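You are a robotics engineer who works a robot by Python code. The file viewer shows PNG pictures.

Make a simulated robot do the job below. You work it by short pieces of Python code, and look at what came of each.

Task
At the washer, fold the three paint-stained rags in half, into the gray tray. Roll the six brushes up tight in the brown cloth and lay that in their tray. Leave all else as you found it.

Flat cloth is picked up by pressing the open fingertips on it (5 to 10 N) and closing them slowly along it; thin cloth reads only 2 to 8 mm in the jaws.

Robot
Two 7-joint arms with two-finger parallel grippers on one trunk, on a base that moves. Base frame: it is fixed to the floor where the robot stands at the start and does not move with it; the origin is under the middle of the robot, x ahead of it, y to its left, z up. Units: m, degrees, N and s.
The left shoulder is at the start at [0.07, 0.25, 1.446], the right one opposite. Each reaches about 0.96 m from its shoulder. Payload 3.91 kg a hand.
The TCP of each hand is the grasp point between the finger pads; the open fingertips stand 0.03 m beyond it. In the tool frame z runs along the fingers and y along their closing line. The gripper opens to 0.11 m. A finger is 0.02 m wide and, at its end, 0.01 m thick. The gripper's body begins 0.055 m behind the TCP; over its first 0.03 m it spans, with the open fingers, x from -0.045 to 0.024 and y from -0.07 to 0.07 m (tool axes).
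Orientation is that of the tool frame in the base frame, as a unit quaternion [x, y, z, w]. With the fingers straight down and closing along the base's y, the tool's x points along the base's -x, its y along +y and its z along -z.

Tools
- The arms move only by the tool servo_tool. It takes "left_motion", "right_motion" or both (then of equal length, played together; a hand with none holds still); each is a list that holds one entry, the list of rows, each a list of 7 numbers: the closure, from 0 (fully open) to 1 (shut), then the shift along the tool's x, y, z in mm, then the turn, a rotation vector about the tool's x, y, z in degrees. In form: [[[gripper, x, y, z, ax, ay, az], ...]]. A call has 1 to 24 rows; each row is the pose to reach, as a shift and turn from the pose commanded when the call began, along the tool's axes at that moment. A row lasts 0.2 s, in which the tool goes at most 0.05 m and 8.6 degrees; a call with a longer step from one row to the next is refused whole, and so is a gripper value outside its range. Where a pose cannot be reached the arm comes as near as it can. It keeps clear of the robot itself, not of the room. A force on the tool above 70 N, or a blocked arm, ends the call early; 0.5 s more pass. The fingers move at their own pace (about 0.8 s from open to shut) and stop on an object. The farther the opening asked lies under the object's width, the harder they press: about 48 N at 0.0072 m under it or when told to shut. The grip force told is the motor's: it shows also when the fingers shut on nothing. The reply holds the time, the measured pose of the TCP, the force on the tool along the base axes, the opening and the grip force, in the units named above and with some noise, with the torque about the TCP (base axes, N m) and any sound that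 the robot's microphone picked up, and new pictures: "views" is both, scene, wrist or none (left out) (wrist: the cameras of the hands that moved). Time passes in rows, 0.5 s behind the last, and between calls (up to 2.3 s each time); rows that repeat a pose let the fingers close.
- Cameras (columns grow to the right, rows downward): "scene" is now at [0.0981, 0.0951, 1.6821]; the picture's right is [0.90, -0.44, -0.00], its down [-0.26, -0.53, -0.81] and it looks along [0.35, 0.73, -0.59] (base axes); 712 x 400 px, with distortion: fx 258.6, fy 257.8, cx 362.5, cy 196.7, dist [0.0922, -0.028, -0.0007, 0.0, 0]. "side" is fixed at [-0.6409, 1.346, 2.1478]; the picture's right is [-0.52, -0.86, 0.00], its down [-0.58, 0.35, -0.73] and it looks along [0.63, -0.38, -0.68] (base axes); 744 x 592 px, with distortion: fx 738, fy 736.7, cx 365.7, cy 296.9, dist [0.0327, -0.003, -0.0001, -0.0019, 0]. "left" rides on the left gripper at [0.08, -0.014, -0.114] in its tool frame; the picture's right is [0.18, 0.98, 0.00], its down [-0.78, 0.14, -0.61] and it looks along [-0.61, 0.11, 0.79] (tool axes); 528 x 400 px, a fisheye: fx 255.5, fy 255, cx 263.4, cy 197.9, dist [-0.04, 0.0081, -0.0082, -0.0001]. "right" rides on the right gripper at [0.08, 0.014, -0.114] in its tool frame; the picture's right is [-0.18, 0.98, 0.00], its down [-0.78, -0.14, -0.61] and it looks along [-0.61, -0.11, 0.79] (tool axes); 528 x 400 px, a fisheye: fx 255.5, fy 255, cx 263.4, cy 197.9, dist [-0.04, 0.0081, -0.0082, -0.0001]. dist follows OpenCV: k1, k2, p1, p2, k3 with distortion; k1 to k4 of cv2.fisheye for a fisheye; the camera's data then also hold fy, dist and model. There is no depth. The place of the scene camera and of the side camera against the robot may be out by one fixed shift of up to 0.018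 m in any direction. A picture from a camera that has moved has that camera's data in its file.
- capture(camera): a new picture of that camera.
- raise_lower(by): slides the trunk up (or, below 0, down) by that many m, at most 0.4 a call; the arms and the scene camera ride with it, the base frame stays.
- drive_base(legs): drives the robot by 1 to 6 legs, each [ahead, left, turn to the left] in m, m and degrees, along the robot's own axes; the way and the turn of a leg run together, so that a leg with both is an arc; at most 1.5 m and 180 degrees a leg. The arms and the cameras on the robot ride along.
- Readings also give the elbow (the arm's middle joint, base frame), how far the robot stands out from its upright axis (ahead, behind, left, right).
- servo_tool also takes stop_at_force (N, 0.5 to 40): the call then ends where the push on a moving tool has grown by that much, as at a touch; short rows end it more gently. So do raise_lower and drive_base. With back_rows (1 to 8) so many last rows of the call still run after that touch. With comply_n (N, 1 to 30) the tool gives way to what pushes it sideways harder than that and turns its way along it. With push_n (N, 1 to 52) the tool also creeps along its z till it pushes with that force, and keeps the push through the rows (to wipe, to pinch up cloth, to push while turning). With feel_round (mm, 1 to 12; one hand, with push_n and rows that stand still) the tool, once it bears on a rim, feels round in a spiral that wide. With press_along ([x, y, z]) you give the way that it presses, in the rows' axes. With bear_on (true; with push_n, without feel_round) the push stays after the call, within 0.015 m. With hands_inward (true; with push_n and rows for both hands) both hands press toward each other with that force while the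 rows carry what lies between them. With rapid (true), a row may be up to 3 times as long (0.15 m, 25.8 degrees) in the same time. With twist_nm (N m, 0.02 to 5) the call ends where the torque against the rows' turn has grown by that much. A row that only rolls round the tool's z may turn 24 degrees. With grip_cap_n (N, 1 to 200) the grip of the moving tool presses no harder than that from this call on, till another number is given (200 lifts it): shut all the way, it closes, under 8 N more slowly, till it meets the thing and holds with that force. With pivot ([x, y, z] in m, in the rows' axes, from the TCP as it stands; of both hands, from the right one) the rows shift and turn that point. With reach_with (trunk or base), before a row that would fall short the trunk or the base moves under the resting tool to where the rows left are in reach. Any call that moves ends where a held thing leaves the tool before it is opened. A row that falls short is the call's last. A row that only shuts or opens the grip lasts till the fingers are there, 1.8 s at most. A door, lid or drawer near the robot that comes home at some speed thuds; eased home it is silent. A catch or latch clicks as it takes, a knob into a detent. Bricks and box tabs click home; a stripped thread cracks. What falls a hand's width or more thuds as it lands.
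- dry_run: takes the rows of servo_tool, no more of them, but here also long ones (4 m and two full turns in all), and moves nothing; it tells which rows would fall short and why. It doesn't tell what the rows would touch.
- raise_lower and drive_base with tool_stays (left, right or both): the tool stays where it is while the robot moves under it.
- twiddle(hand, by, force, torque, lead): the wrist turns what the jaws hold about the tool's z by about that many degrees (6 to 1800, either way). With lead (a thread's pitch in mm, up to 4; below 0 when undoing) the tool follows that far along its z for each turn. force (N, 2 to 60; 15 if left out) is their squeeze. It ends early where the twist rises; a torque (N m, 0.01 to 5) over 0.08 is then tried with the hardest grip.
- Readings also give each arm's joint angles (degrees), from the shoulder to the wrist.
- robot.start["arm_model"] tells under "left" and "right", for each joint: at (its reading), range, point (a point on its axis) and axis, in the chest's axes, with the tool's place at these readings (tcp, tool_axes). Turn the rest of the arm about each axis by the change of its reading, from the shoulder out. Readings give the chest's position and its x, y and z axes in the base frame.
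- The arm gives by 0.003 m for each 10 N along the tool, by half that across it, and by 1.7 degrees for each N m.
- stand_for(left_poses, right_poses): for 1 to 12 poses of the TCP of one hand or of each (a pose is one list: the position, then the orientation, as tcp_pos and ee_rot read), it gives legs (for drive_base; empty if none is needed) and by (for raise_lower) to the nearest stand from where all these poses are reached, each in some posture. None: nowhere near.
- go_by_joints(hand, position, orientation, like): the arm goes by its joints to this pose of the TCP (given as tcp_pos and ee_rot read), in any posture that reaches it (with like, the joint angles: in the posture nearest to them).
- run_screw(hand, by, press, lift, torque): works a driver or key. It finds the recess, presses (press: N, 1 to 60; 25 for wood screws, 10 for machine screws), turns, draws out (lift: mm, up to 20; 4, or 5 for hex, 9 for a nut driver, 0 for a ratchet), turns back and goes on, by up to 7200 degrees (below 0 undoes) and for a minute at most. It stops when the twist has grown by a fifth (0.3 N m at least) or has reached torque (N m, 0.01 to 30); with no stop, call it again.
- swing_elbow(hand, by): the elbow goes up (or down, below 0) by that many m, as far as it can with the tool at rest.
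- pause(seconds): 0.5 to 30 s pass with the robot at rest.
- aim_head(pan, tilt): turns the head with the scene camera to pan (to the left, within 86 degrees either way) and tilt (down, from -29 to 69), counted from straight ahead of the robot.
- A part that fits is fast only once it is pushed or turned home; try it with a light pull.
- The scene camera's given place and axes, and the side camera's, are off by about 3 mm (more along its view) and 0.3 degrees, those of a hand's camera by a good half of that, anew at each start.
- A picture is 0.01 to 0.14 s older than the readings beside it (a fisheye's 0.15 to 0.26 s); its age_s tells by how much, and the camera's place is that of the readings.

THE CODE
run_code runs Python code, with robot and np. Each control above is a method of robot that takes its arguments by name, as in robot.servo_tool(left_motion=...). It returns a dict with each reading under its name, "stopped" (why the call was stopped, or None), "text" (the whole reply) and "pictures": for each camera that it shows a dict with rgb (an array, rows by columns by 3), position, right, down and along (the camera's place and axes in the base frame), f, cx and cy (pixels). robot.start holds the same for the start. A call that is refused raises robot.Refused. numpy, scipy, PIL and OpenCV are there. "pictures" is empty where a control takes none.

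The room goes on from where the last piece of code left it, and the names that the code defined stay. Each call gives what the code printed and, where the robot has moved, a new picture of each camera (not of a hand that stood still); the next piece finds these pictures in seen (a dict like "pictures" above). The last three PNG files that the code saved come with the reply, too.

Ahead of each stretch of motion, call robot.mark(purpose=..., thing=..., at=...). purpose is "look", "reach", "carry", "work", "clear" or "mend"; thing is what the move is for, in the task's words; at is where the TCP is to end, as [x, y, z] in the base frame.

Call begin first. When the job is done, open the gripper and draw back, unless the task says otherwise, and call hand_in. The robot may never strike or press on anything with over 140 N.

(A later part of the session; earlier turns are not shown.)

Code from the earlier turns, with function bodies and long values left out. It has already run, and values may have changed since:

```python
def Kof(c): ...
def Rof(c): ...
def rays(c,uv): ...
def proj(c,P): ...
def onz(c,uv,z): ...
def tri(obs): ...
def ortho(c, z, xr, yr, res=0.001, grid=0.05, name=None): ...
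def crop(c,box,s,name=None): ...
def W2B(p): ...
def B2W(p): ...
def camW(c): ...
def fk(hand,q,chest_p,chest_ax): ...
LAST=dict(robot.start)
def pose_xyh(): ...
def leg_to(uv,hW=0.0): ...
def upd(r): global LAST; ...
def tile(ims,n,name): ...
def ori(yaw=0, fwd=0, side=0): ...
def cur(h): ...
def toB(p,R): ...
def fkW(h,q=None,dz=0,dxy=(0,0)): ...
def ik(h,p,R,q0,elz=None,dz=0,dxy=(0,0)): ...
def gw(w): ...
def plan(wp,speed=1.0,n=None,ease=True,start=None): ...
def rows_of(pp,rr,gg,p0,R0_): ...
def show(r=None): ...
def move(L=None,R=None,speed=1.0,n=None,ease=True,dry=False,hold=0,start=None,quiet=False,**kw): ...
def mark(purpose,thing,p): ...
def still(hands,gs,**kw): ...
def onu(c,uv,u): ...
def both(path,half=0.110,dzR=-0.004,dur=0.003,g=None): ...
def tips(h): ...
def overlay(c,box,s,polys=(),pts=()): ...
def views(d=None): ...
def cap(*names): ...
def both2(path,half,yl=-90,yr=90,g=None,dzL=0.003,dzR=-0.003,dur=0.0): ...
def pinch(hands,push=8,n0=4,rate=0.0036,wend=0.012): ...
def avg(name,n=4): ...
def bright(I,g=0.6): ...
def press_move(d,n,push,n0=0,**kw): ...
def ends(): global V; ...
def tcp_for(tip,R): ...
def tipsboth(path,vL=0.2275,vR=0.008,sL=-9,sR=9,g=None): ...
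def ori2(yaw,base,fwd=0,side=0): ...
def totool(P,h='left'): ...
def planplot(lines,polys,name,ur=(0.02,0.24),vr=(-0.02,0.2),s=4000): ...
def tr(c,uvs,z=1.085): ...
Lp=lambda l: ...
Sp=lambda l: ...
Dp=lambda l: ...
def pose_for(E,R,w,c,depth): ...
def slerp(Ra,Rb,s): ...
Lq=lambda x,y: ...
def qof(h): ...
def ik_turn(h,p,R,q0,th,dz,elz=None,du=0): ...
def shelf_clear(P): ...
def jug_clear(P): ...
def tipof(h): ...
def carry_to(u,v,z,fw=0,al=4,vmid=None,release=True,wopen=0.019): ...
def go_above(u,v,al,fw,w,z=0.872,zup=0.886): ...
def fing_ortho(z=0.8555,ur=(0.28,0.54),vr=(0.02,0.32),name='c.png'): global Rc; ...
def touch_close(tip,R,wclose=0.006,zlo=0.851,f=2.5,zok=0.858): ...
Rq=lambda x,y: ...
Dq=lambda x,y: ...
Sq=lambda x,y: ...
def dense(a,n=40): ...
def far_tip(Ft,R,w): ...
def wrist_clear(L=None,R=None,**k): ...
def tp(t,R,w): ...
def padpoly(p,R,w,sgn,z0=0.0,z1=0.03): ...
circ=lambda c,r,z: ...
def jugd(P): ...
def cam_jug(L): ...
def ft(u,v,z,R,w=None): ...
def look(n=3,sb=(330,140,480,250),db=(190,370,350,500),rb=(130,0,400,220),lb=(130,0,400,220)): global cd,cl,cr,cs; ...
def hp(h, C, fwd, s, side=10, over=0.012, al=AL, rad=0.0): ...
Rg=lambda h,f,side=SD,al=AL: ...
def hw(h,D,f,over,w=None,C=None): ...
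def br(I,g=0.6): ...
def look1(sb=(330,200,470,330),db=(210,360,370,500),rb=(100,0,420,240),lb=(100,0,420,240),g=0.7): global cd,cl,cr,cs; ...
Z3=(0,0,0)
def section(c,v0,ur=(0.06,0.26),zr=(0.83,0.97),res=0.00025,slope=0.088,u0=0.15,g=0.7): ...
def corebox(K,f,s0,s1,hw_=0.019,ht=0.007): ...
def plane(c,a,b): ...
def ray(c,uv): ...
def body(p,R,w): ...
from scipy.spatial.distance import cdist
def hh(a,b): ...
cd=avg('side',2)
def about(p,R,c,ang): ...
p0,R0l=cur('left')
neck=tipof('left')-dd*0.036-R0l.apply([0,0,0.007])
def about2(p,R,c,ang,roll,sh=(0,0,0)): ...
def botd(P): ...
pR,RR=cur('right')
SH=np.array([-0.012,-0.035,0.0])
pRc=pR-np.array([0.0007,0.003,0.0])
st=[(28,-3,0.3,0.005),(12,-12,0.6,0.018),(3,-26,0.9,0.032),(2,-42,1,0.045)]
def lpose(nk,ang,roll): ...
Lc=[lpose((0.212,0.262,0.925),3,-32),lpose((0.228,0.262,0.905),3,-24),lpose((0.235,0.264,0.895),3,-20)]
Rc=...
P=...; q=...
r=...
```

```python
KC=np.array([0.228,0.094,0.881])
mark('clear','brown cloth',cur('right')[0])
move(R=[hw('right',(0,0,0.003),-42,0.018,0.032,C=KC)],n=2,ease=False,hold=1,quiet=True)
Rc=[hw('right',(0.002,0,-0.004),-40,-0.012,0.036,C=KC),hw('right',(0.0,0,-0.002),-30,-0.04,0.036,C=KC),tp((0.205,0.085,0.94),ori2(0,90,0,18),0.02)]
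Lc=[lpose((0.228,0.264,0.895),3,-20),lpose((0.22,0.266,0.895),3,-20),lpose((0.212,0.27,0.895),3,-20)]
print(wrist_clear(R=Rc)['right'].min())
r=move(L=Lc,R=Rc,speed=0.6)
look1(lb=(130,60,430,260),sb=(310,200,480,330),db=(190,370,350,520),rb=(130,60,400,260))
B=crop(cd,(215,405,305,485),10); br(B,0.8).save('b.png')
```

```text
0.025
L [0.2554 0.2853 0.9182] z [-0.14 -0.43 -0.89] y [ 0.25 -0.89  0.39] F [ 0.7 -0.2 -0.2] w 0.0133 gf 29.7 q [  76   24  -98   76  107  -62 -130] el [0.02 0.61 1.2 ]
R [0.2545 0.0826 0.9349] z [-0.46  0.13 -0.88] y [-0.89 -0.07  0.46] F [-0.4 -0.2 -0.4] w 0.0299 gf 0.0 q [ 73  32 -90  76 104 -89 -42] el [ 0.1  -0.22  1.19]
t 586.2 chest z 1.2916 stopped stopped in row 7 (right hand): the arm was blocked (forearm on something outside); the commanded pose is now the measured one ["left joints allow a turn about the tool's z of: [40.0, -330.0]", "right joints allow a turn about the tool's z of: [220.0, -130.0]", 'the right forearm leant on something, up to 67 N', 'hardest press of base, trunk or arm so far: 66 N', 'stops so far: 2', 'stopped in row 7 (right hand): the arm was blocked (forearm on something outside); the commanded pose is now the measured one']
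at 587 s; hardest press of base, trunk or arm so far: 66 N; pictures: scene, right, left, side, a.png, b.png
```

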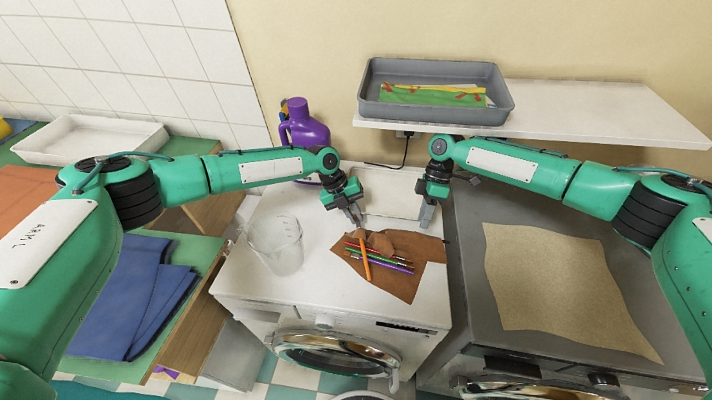

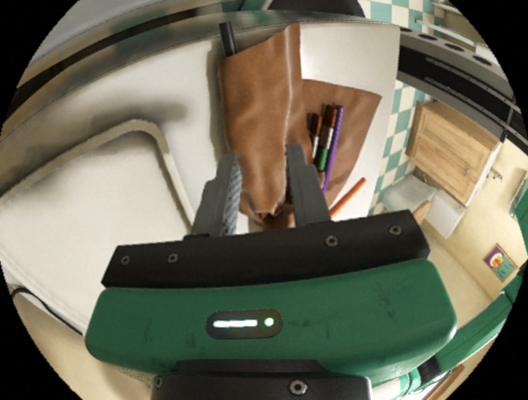

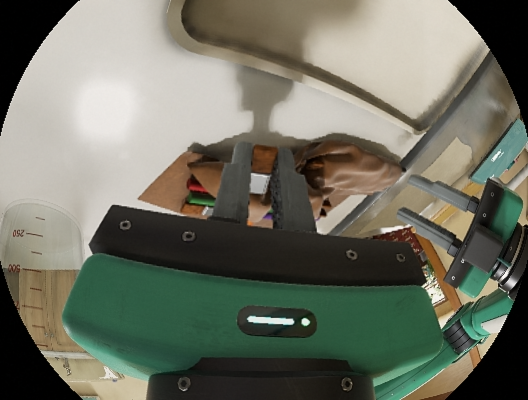

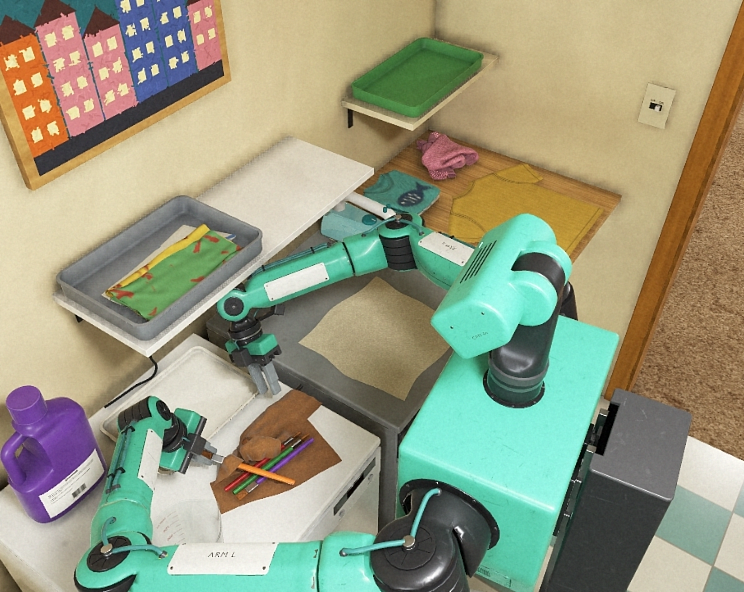

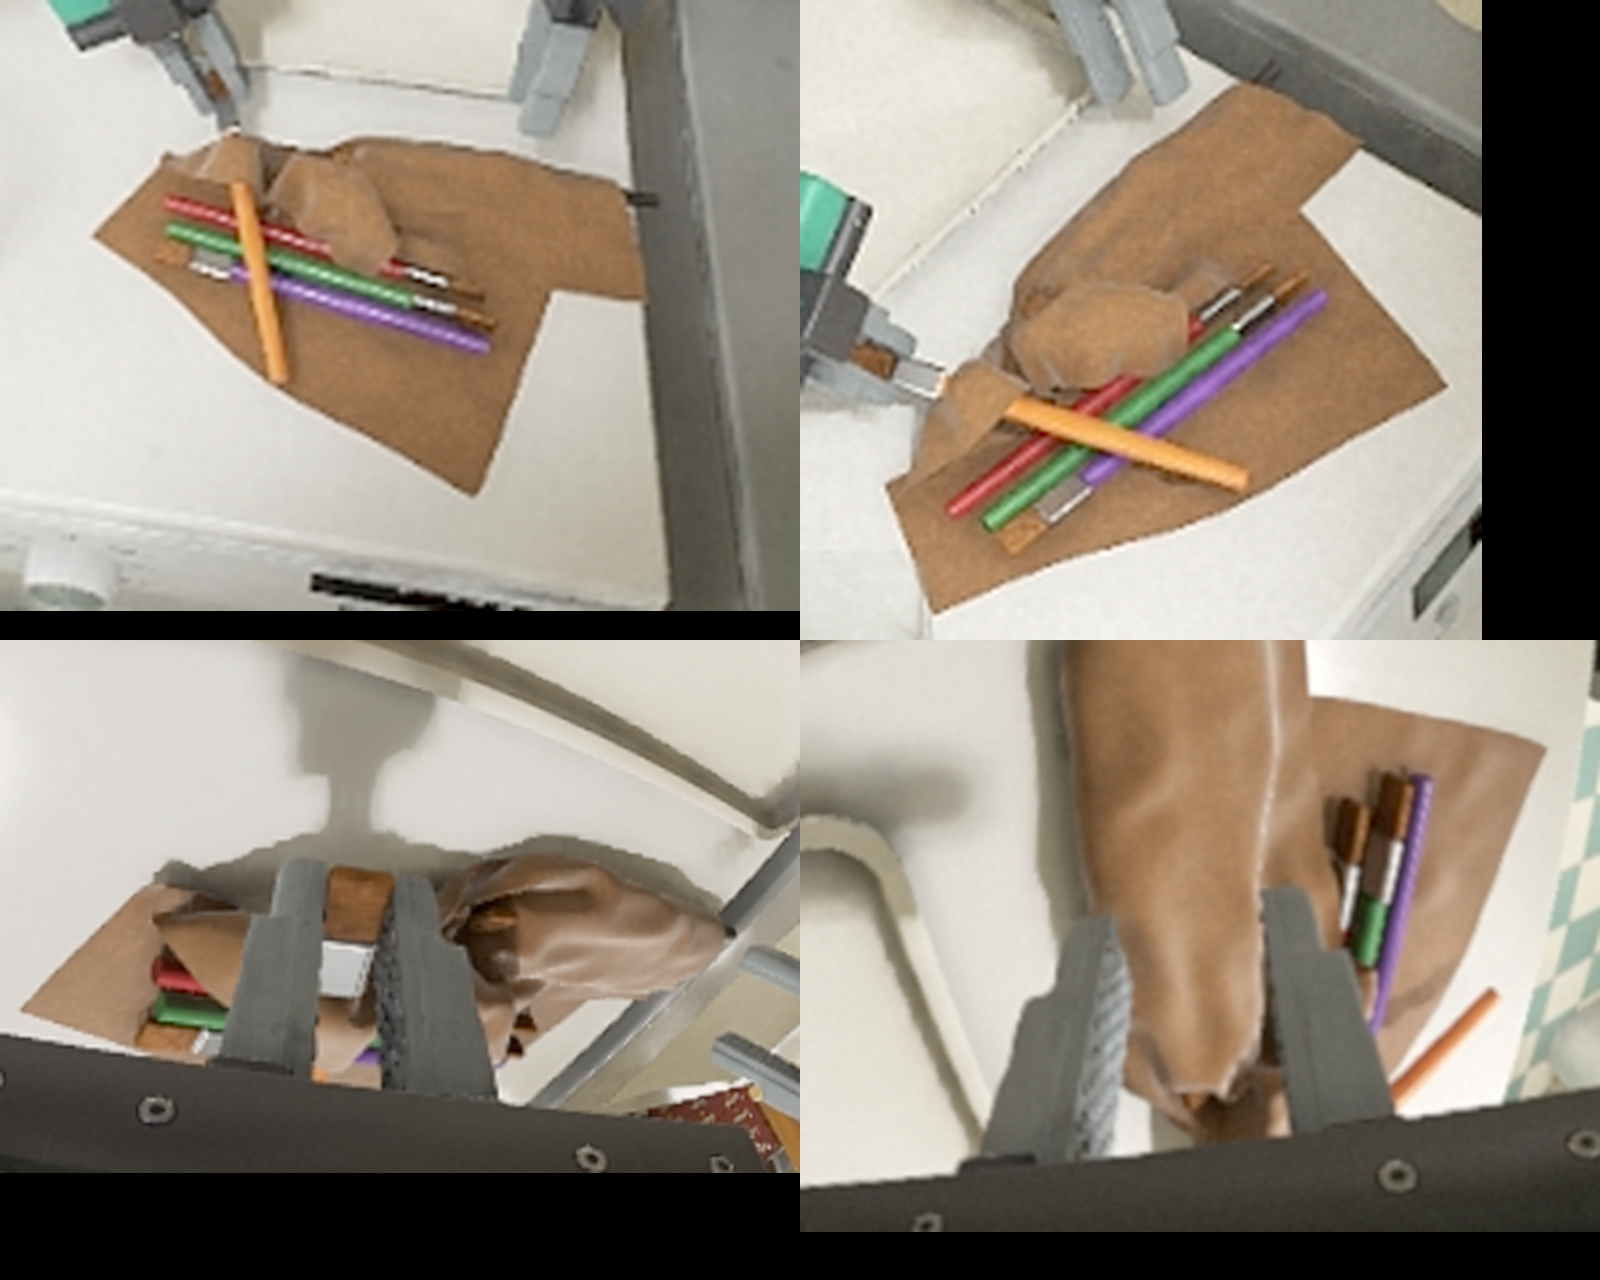

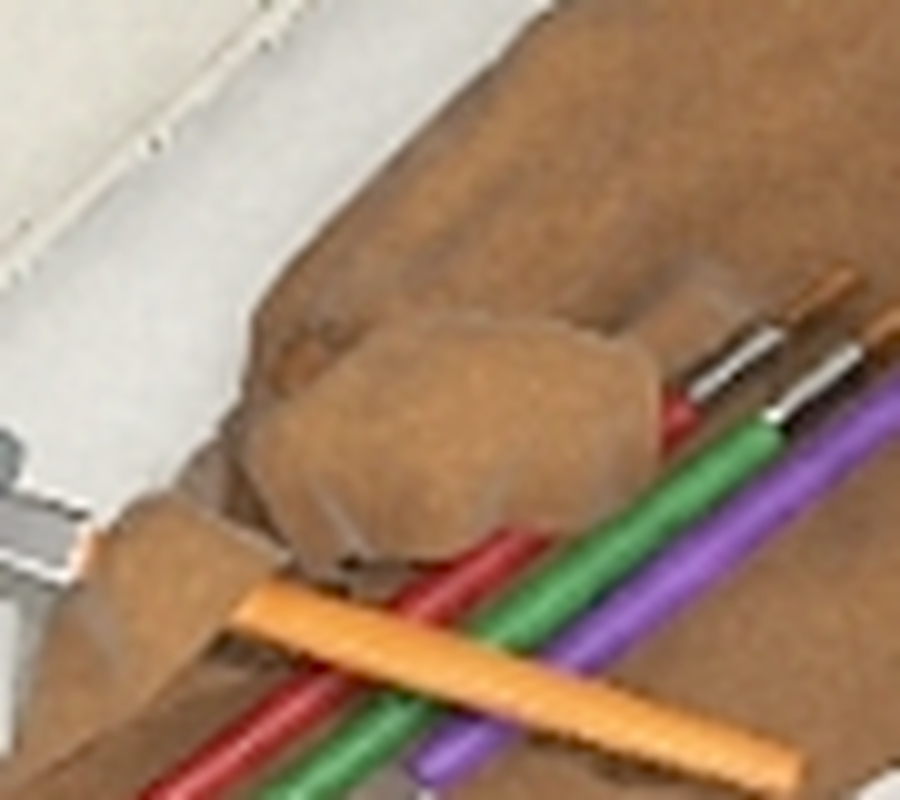

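```python
def check(L=None,R=None,verbose=True,skip0=0):
    wp={h:w for h,w in (('left',L),('right',R)) if w}; out=plan(wp,0.6,None,False,None); res={}; bodies={}
    for h in ('left','right'):
        if h not in out:
            p,Rr=cur(h); bodies[h]=None; still_=(p,Rr,LAST[h+'_grip_width']); continue
        pp,rr,gg,_,_=out[h]; q=LAST[h+'_joint angles']; ez=fkW(h)[0][3][2]; z0=fkW(h)[0][5][2]
        sh=[];jg=[];bt=[];ja=[]; bodies[h]=[]
        for i,(p,Rr,g) in enumerate(zip(pp,rr,gg)):
            B=body(p,Rr,max(0.11*(1-g),0.002)); bodies[h].append(B)
            wz=(p-0.19*Rr.apply([0,0,1]))[2]
            q,e,el=ik(h,p,Rr,q,ez+max(0,wz-z0)*0.7+0.01); P,_=fkW(h,q)
            dsh=np.c_[np.maximum(0.333-B[:,0],0),np.maximum(B[:,1]-0.293,0),np.maximum(1.152-B[:,2],0)]
            sh.append(min(shelf_clear(P),np.linalg.norm(dsh,axis=1).min()+0.045)); jg.append(jugd(B)); bt.append(botd(B)); ja.append(jug_clear(P))
        res[h]=dict(shelf=min(sh[skip0:]),jug=min(jg[skip0:]),bottle=min(bt[skip0:]),armjug=min(ja[skip0:]))
    if bodies['left'] is None: hhm=min(cdist(B,body(*still_)).min() for B in bodies['right'])
    elif bodies['right'] is None: hhm=min(cdist(B,body(*still_)).min() for B in bodies['left'])
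    else: hhm=min(cdist(A,B).min() for A,B in zip(bodies['left'],bodies['right']))
    ok=all(v['shelf']>=0.066 and v['jug']>=0.018 and v['bottle']>=0.018 and v['armjug']>=0.08 for v in res.values()) and hhm>=0.014
    if verbose or not ok: print({h:{k:round(float(x),3) for k,x in v.items()} for h,v in res.items()},'hands',round(hhm,3),'OK' if ok else 'NOT OK')
    return ok
def go(L=None,R=None,skip0=0,**kw):
    if not check(L,R,skip0=skip0): raise RuntimeError('clearance')
    import io,contextlib
    with contextlib.redirect_stdout(io.StringIO()): r=move(L=L,R=R,dry=True)
    if 'every row' not in r['text']: raise RuntimeError(r['text'])
    return move(L=L,R=R,**kw)
pR,RR=cur('right'); tR=tipof('right'); print(tR,shelf_clear(fkW('right')[0]))
Rc=[tp(tR+[-0.018,0,-0.012],RR,0.03),tp((0.175,0.09,0.90),ori2(0,90,-20,14),0.035),tp((0.15,0.10,0.925),ori2(0,90,5,18),0.04)]
print(wrist_clear(R=Rc))
mark('mend','right arm away from the shelf',Rc[-1][0])
r=go(R=Rc,speed=0.6,skip0=1)
cl=avg('left',1); cs=avg('scene',2); cd=avg('side',2); cr=avg('right',1)
tile([br(crop(cr,(130,100,360,260),3.6),0.8),br(crop(cs,(335,210,435,290),9),0.8),br(crop(cd,(205,400,325,510),6.5),0.8),br(crop(cl,(150,110,400,240),3.5),0.7)],2,'a.png')
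```

```text
[0.2406 0.0864 0.9086] 0.044
{'right': array([0.06 , 0.063, 0.068, 0.076, 0.087, 0.098, 0.107, 0.117, 0.127, 0.138, 0.148, 0.158, 0.168, 0.178, 0.186, 0.195, 0.202])}
{'right': {'shelf': 0.073, 'jug': 0.254, 'bottle': 0.301, 'armjug': 0.365}} hands 0.123 OK
L [0.2567 0.2869 0.915 ] z [-0.14 -0.43 -0.89] y [ 0.25 -0.89  0.39] F [ 0.7 -0.4 -1. ] w 0.0133 gf 30.3 q [  76   23  -98   75  107  -62 -131] el [0.02 0.61 1.2 ]
R [0.1512 0.0937 0.9542] z [ 0.08  0.31 -0.95] y [-1.    0.   -0.09] F [-0.3 -0.1 -0.5] w 0.038 gf 0.0 q [ 69  49 -90 119  68 -64 -11] el [ 0.04 -0.32  1.19]
t 588.9 chest z 1.29 stopped None ["right joints allow a turn about the tool's z of: [190.0, -180.0]", 'the right forearm leant on something, up to 24 N', 'hardest press of base, trunk or arm so far: 66 N', 'stops so far: 2']
at 589 s; hardest press of base, trunk or arm so far: 66 N; pictures: scene, right, side, a.png
```

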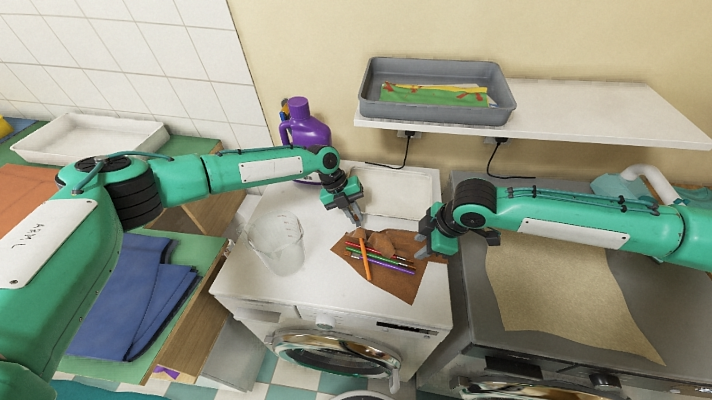

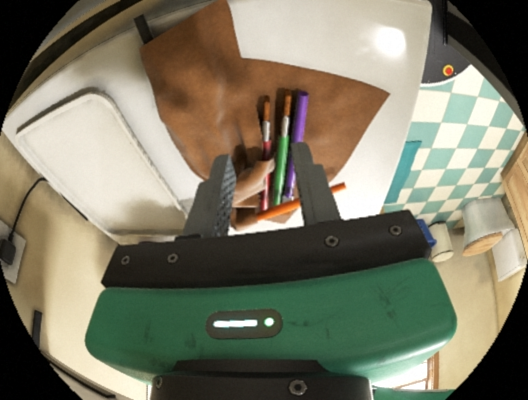

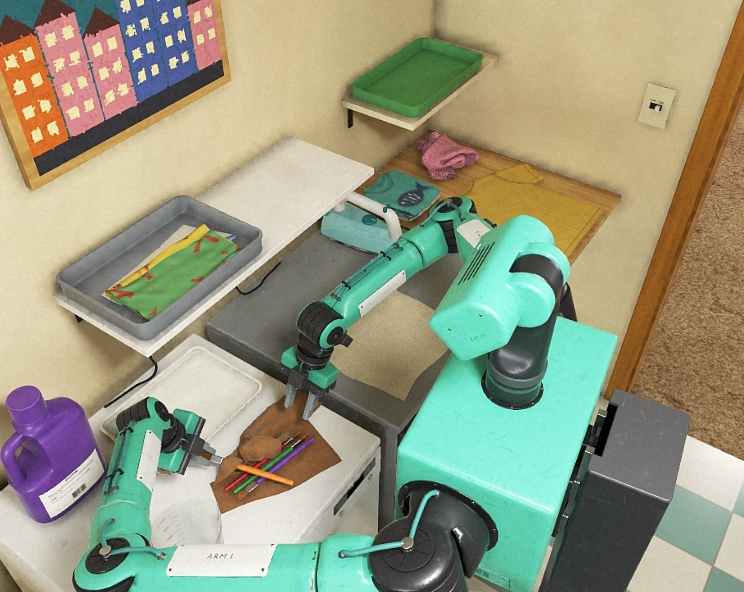

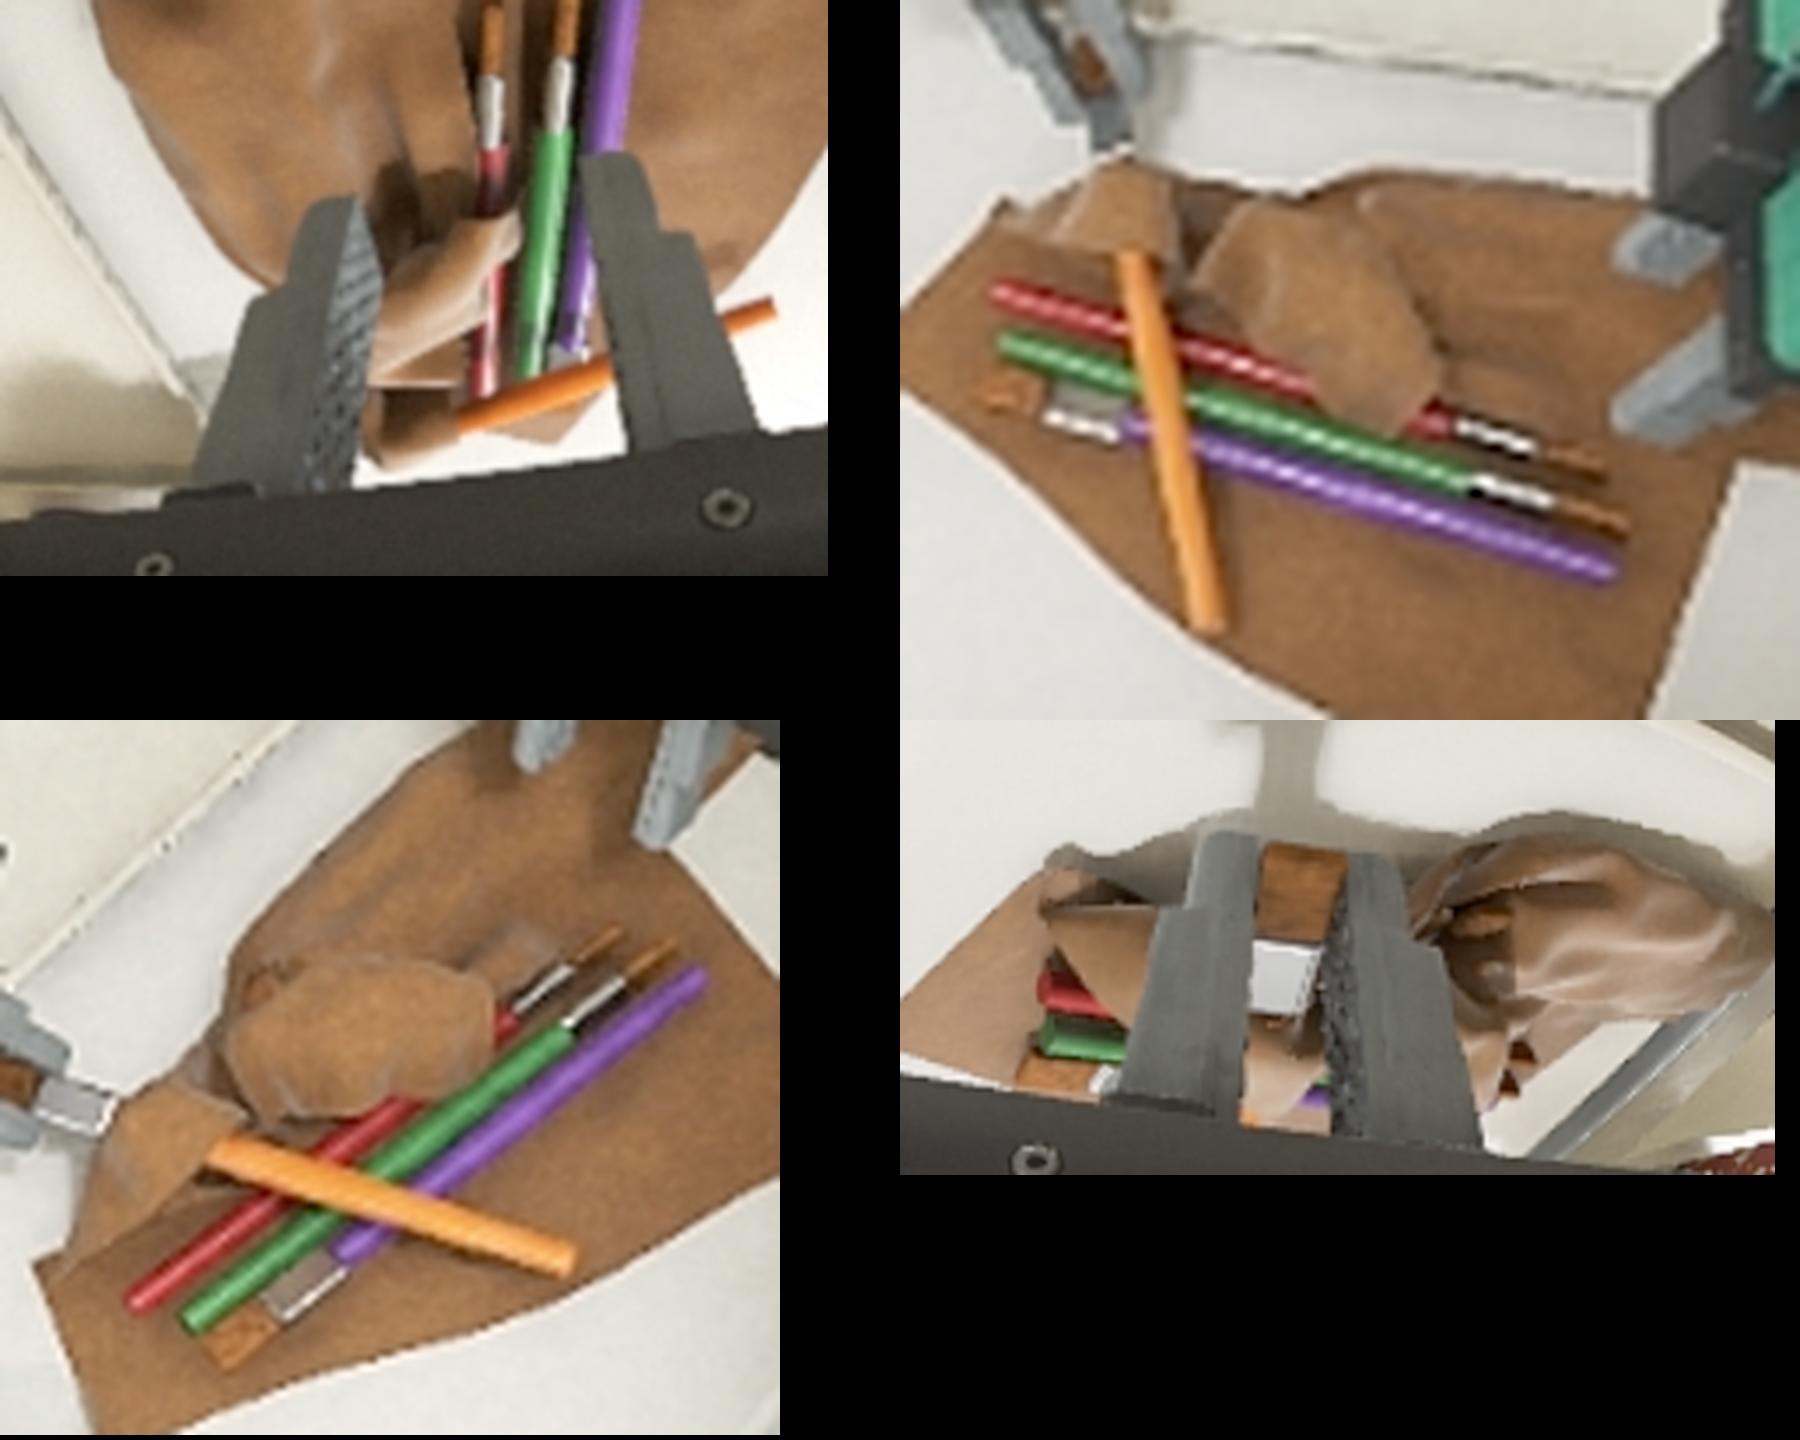

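```python
print(tri([(cs,(394.1,253.9)),(cd,(280.7,450.8)),(cr,(273,159.7))]))
print(tri([(cs,(381.7,242.2)),(cd,(261.9,447.7))]))
print(tri([(cs,(335+(1385-900)/9,210+432/9)),(cd,(205+468/6.5,400+(1088-720)/6.5))]))
print(tri([(cs,(335+(1245-900)/9,210+205/9)),(cd,(205+232/6.5,400+(1025-720)/6.5))]))
print(tri([(cs,(335+(1200-900)/9,210+285/9)),(cd,(205+268/6.5,400+(1115-720)/6.5))]))
print('black tip',tri([(cl,(150+(1465-900)/3.5,110+(925-720)/3.5)),(cd,(205+255/6.5,400+(995-720)/6.5))]))
tile([br(ortho(cs,0.885,(0.08,0.28),(0.08,0.34),0.0003,0.02),0.8),br(ortho(cd,0.885,(0.08,0.28),(0.08,0.34),0.0003,0.02),0.8)],2,'a.png')
```

```text
(array([0.1587, 0.1642, 0.8678]), [0.0067, 0.0058, 0.0018])
(array([0.1811, 0.1962, 0.8895]), [0.0012, 0.0012])
(array([0.1658, 0.1713, 0.8391]), [0.0005, 0.0005])
(array([0.2123, 0.2218, 0.8913]), [0.0029, 0.0029])
(array([0.1898, 0.2333, 0.8763]), [0.0022, 0.0022])
black tip (array([0.2286, 0.1996, 0.8685]), [0.0026, 0.0026])
at 589 s; hardest press of base, trunk or arm so far: 66 N; pictures: a.png
```

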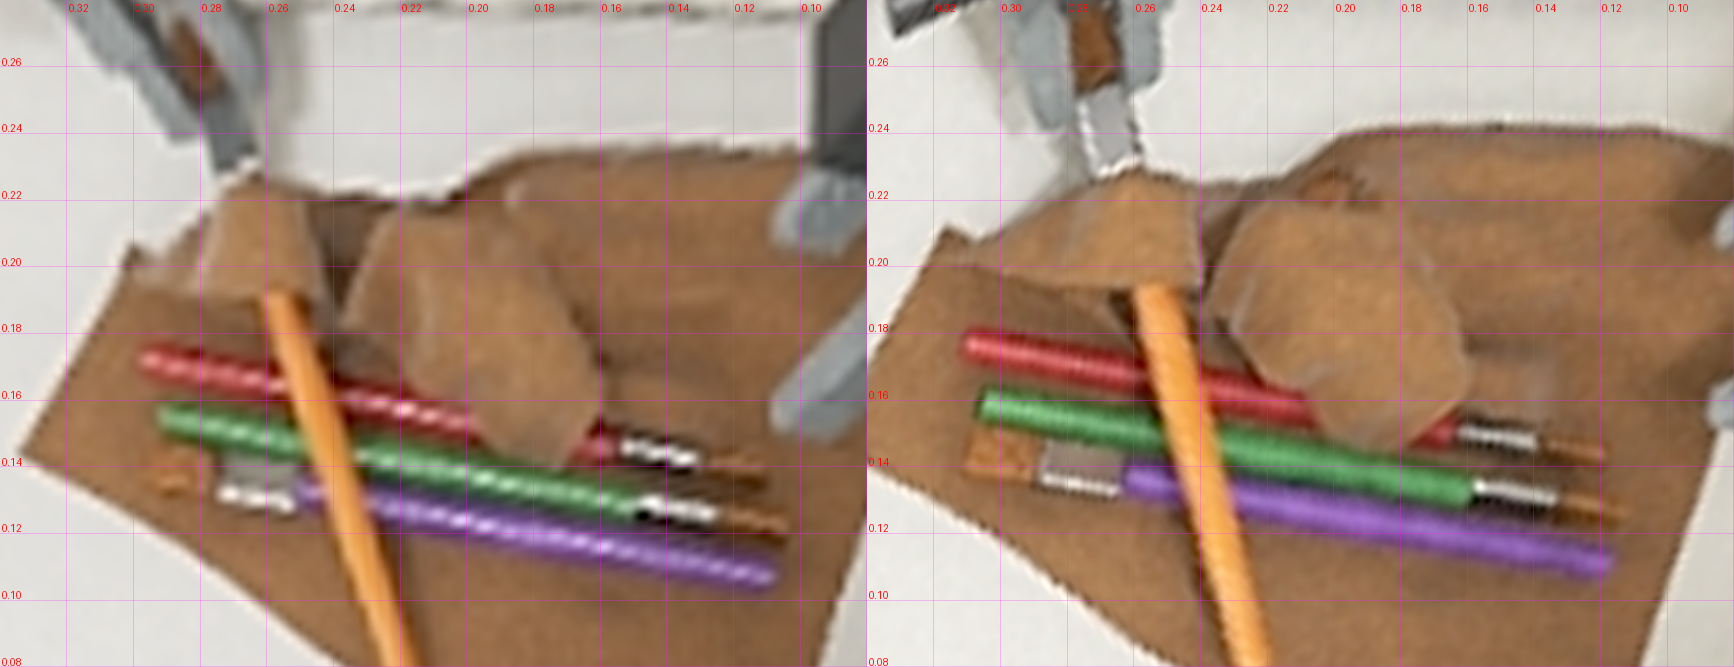

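```python
Rl=ori2(25,0,6,4); zl=Rl.apply([0,0,1])
gl=np.array([0.187,0.196,0.868])
Rc=[tp((0.168,0.15,0.935),slerp(cur('right')[1],Rl,0.6),0.055),tp(gl-zl*0.04,Rl,0.062),tp(gl,Rl,0.062)]
mark('mend','brown cloth',Rc[-1][0])
r=go(R=Rc,speed=0.7)
cs=avg('scene',1); cd=avg('side',1); cr=avg('right',1)
tile([br(crop(cr,(130,60,400,240),3.2),0.8),br(crop(cs,(335,210,435,290),8),0.8),br(crop(cd,(205,400,325,510),5.5),0.8)],2,'a.png')
```

```text
{'right': {'shelf': 0.164, 'jug': 0.117, 'bottle': 0.245, 'armjug': 0.223}} hands 0.048 OK
L [0.2566 0.2874 0.9151] z [-0.14 -0.43 -0.89] y [ 0.25 -0.89  0.39] F [ 0.9 -0.4 -1.1] w 0.0133 gf 29.9 q [  76   23  -98   75  107  -62 -131] el [0.02 0.61 1.2 ]
R [0.1843 0.193  0.8987] z [ 0.07  0.11 -0.99] y [-0.43  0.9   0.07] F [-0.  -0.1  1.4] w 0.0609 gf 0.0 q [ 64  27 -87 100  62 -78  57] el [ 0.09 -0.19  1.13]
t 592.5 chest z 1.2888 stopped None ["right joints allow a turn about the tool's z of: [160.0, -230.0]", 'hardest press of base, trunk or arm so far: 66 N', 'stops so far: 2']
at 592 s; hardest press of base, trunk or arm so far: 66 N; pictures: scene, right, side, a.png
```

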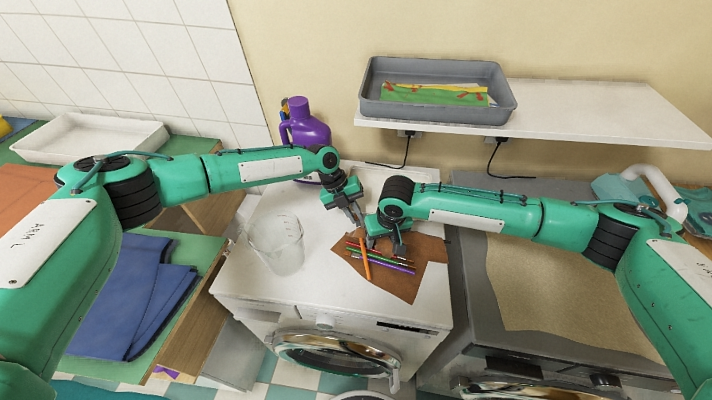

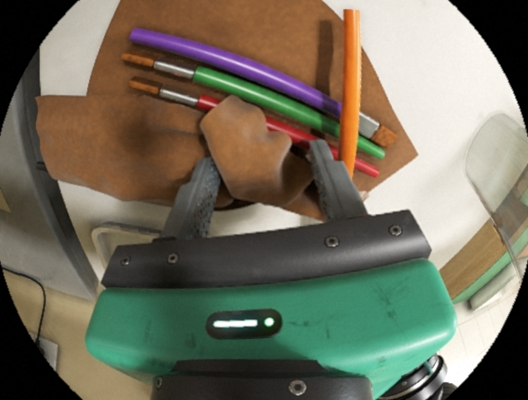

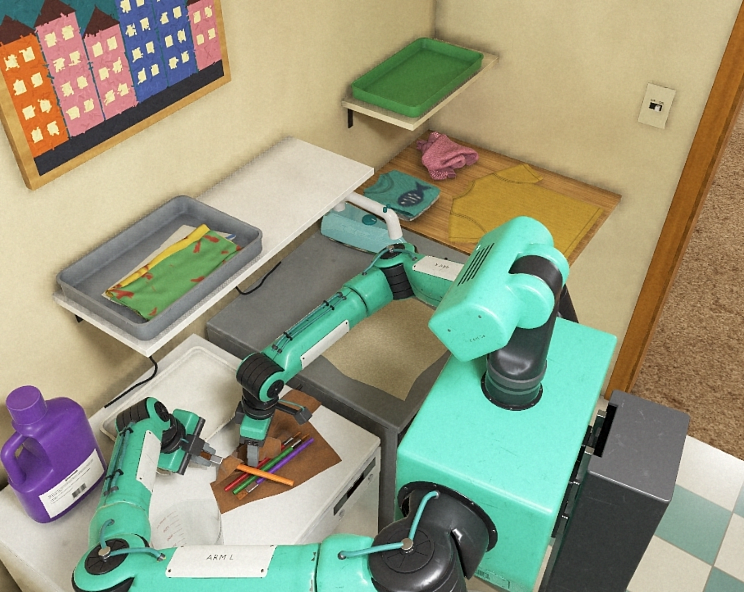

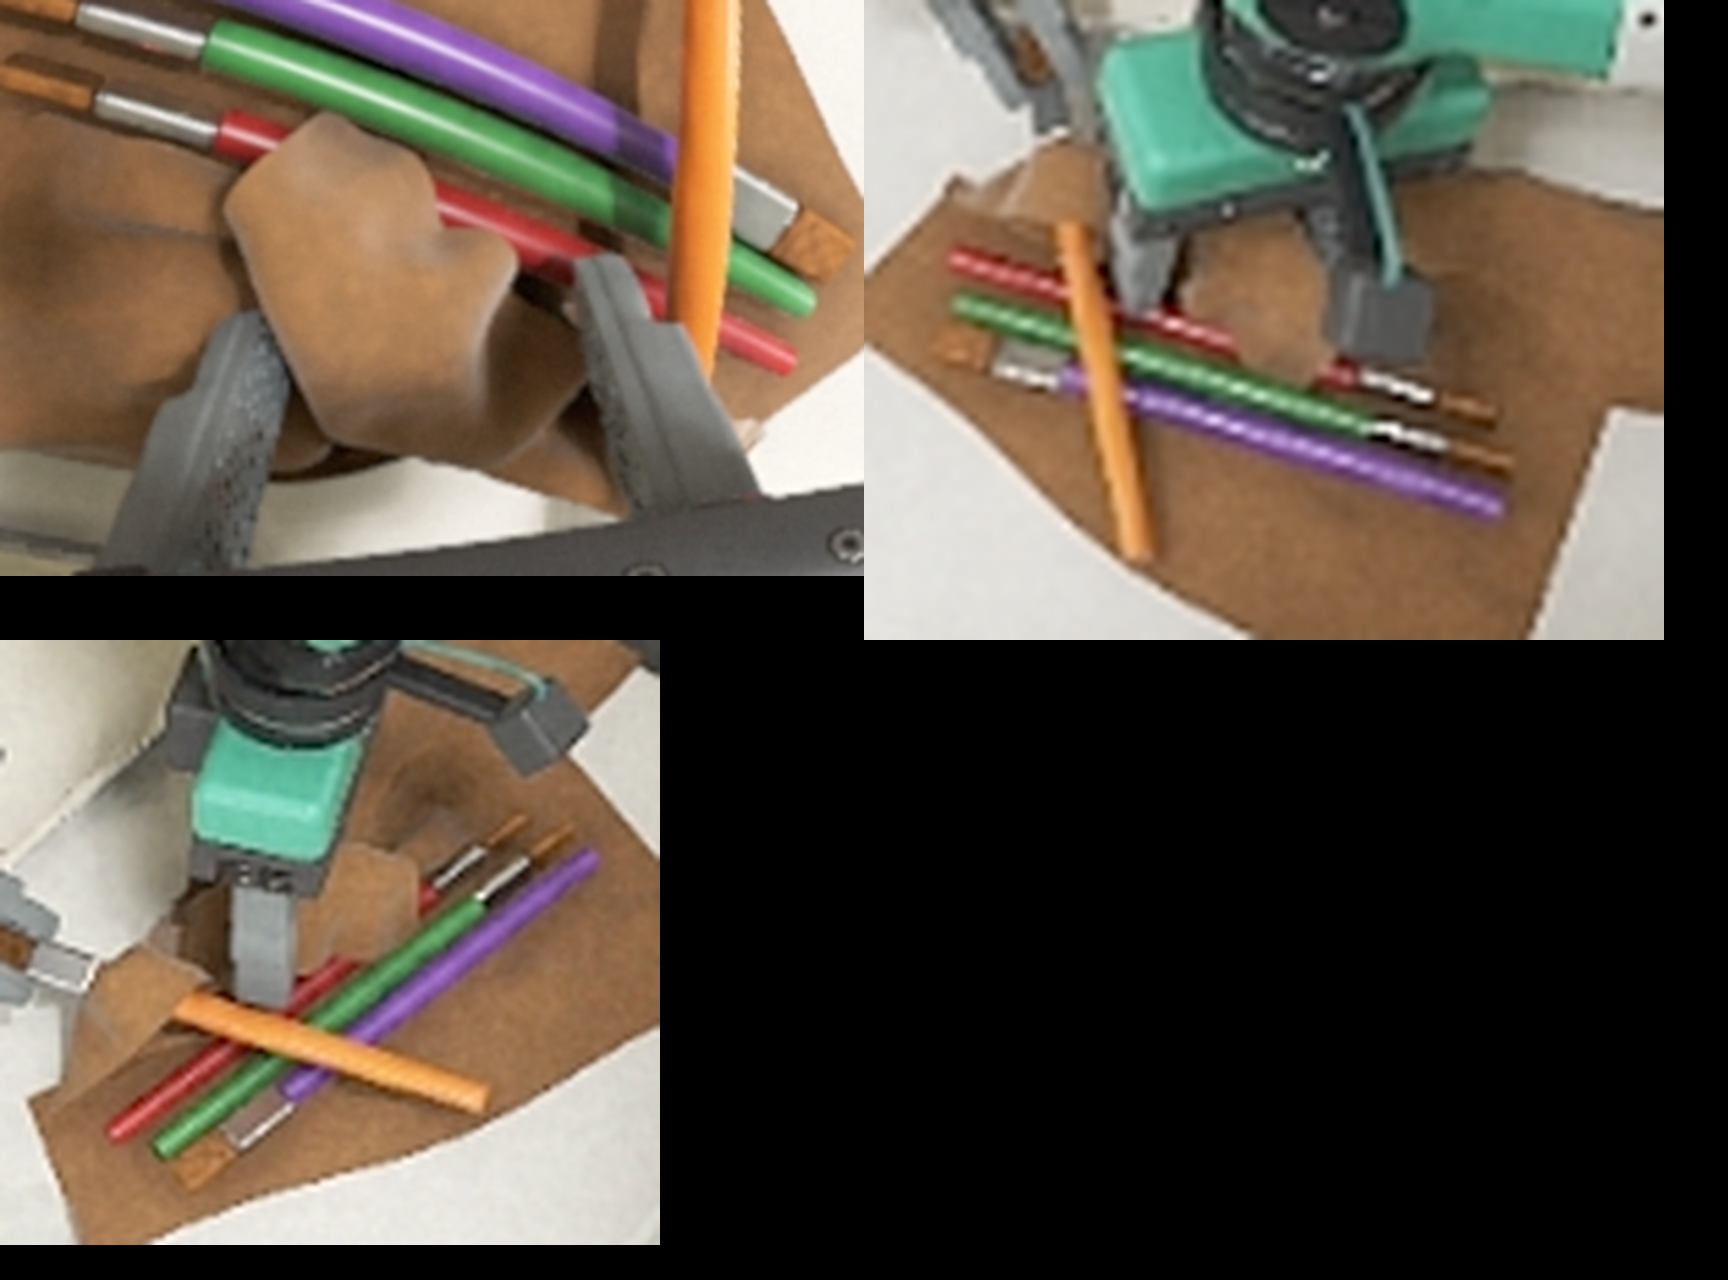

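```python
r=move(R=[tp(gl+[0,0,0.001],Rl,0.03),tp(gl+[0,0,0.003],Rl,0.0)],n=6,ease=False,hold=2,grip_cap_n=200)
cs=avg('scene',1); cd=avg('side',1); cr=avg('right',1)
tile([br(crop(cr,(130,60,400,240),3.2),0.8),br(crop(cs,(335,210,435,290),8),0.8),br(crop(cd,(205,400,325,510),5.5),0.8)],2,'a.png')
```

```text
L [0.2567 0.2873 0.915 ] z [-0.14 -0.43 -0.89] y [ 0.25 -0.89  0.39] F [ 1.  -0.4 -0.8] w 0.0133 gf 30.5 q [  76   23  -98   75  107  -62 -131] el [0.02 0.61 1.2 ]
R [0.1849 0.1928 0.8999] z [ 0.06  0.1  -0.99] y [-0.43  0.9   0.06] F [-0.  -0.3 -0.2] w 0.002 gf 21.9 q [ 64  27 -87 100  63 -79  57] el [ 0.1  -0.19  1.13]
t 599.7 chest z 1.2888 stopped None ["right joints allow a turn about the tool's z of: [160.0, -230.0]", 'hardest press of base, trunk or arm so far: 66 N', 'stops so far: 2']
at 600 s; hardest press of base, trunk or arm so far: 66 N; pictures: scene, right, side, a.png
```

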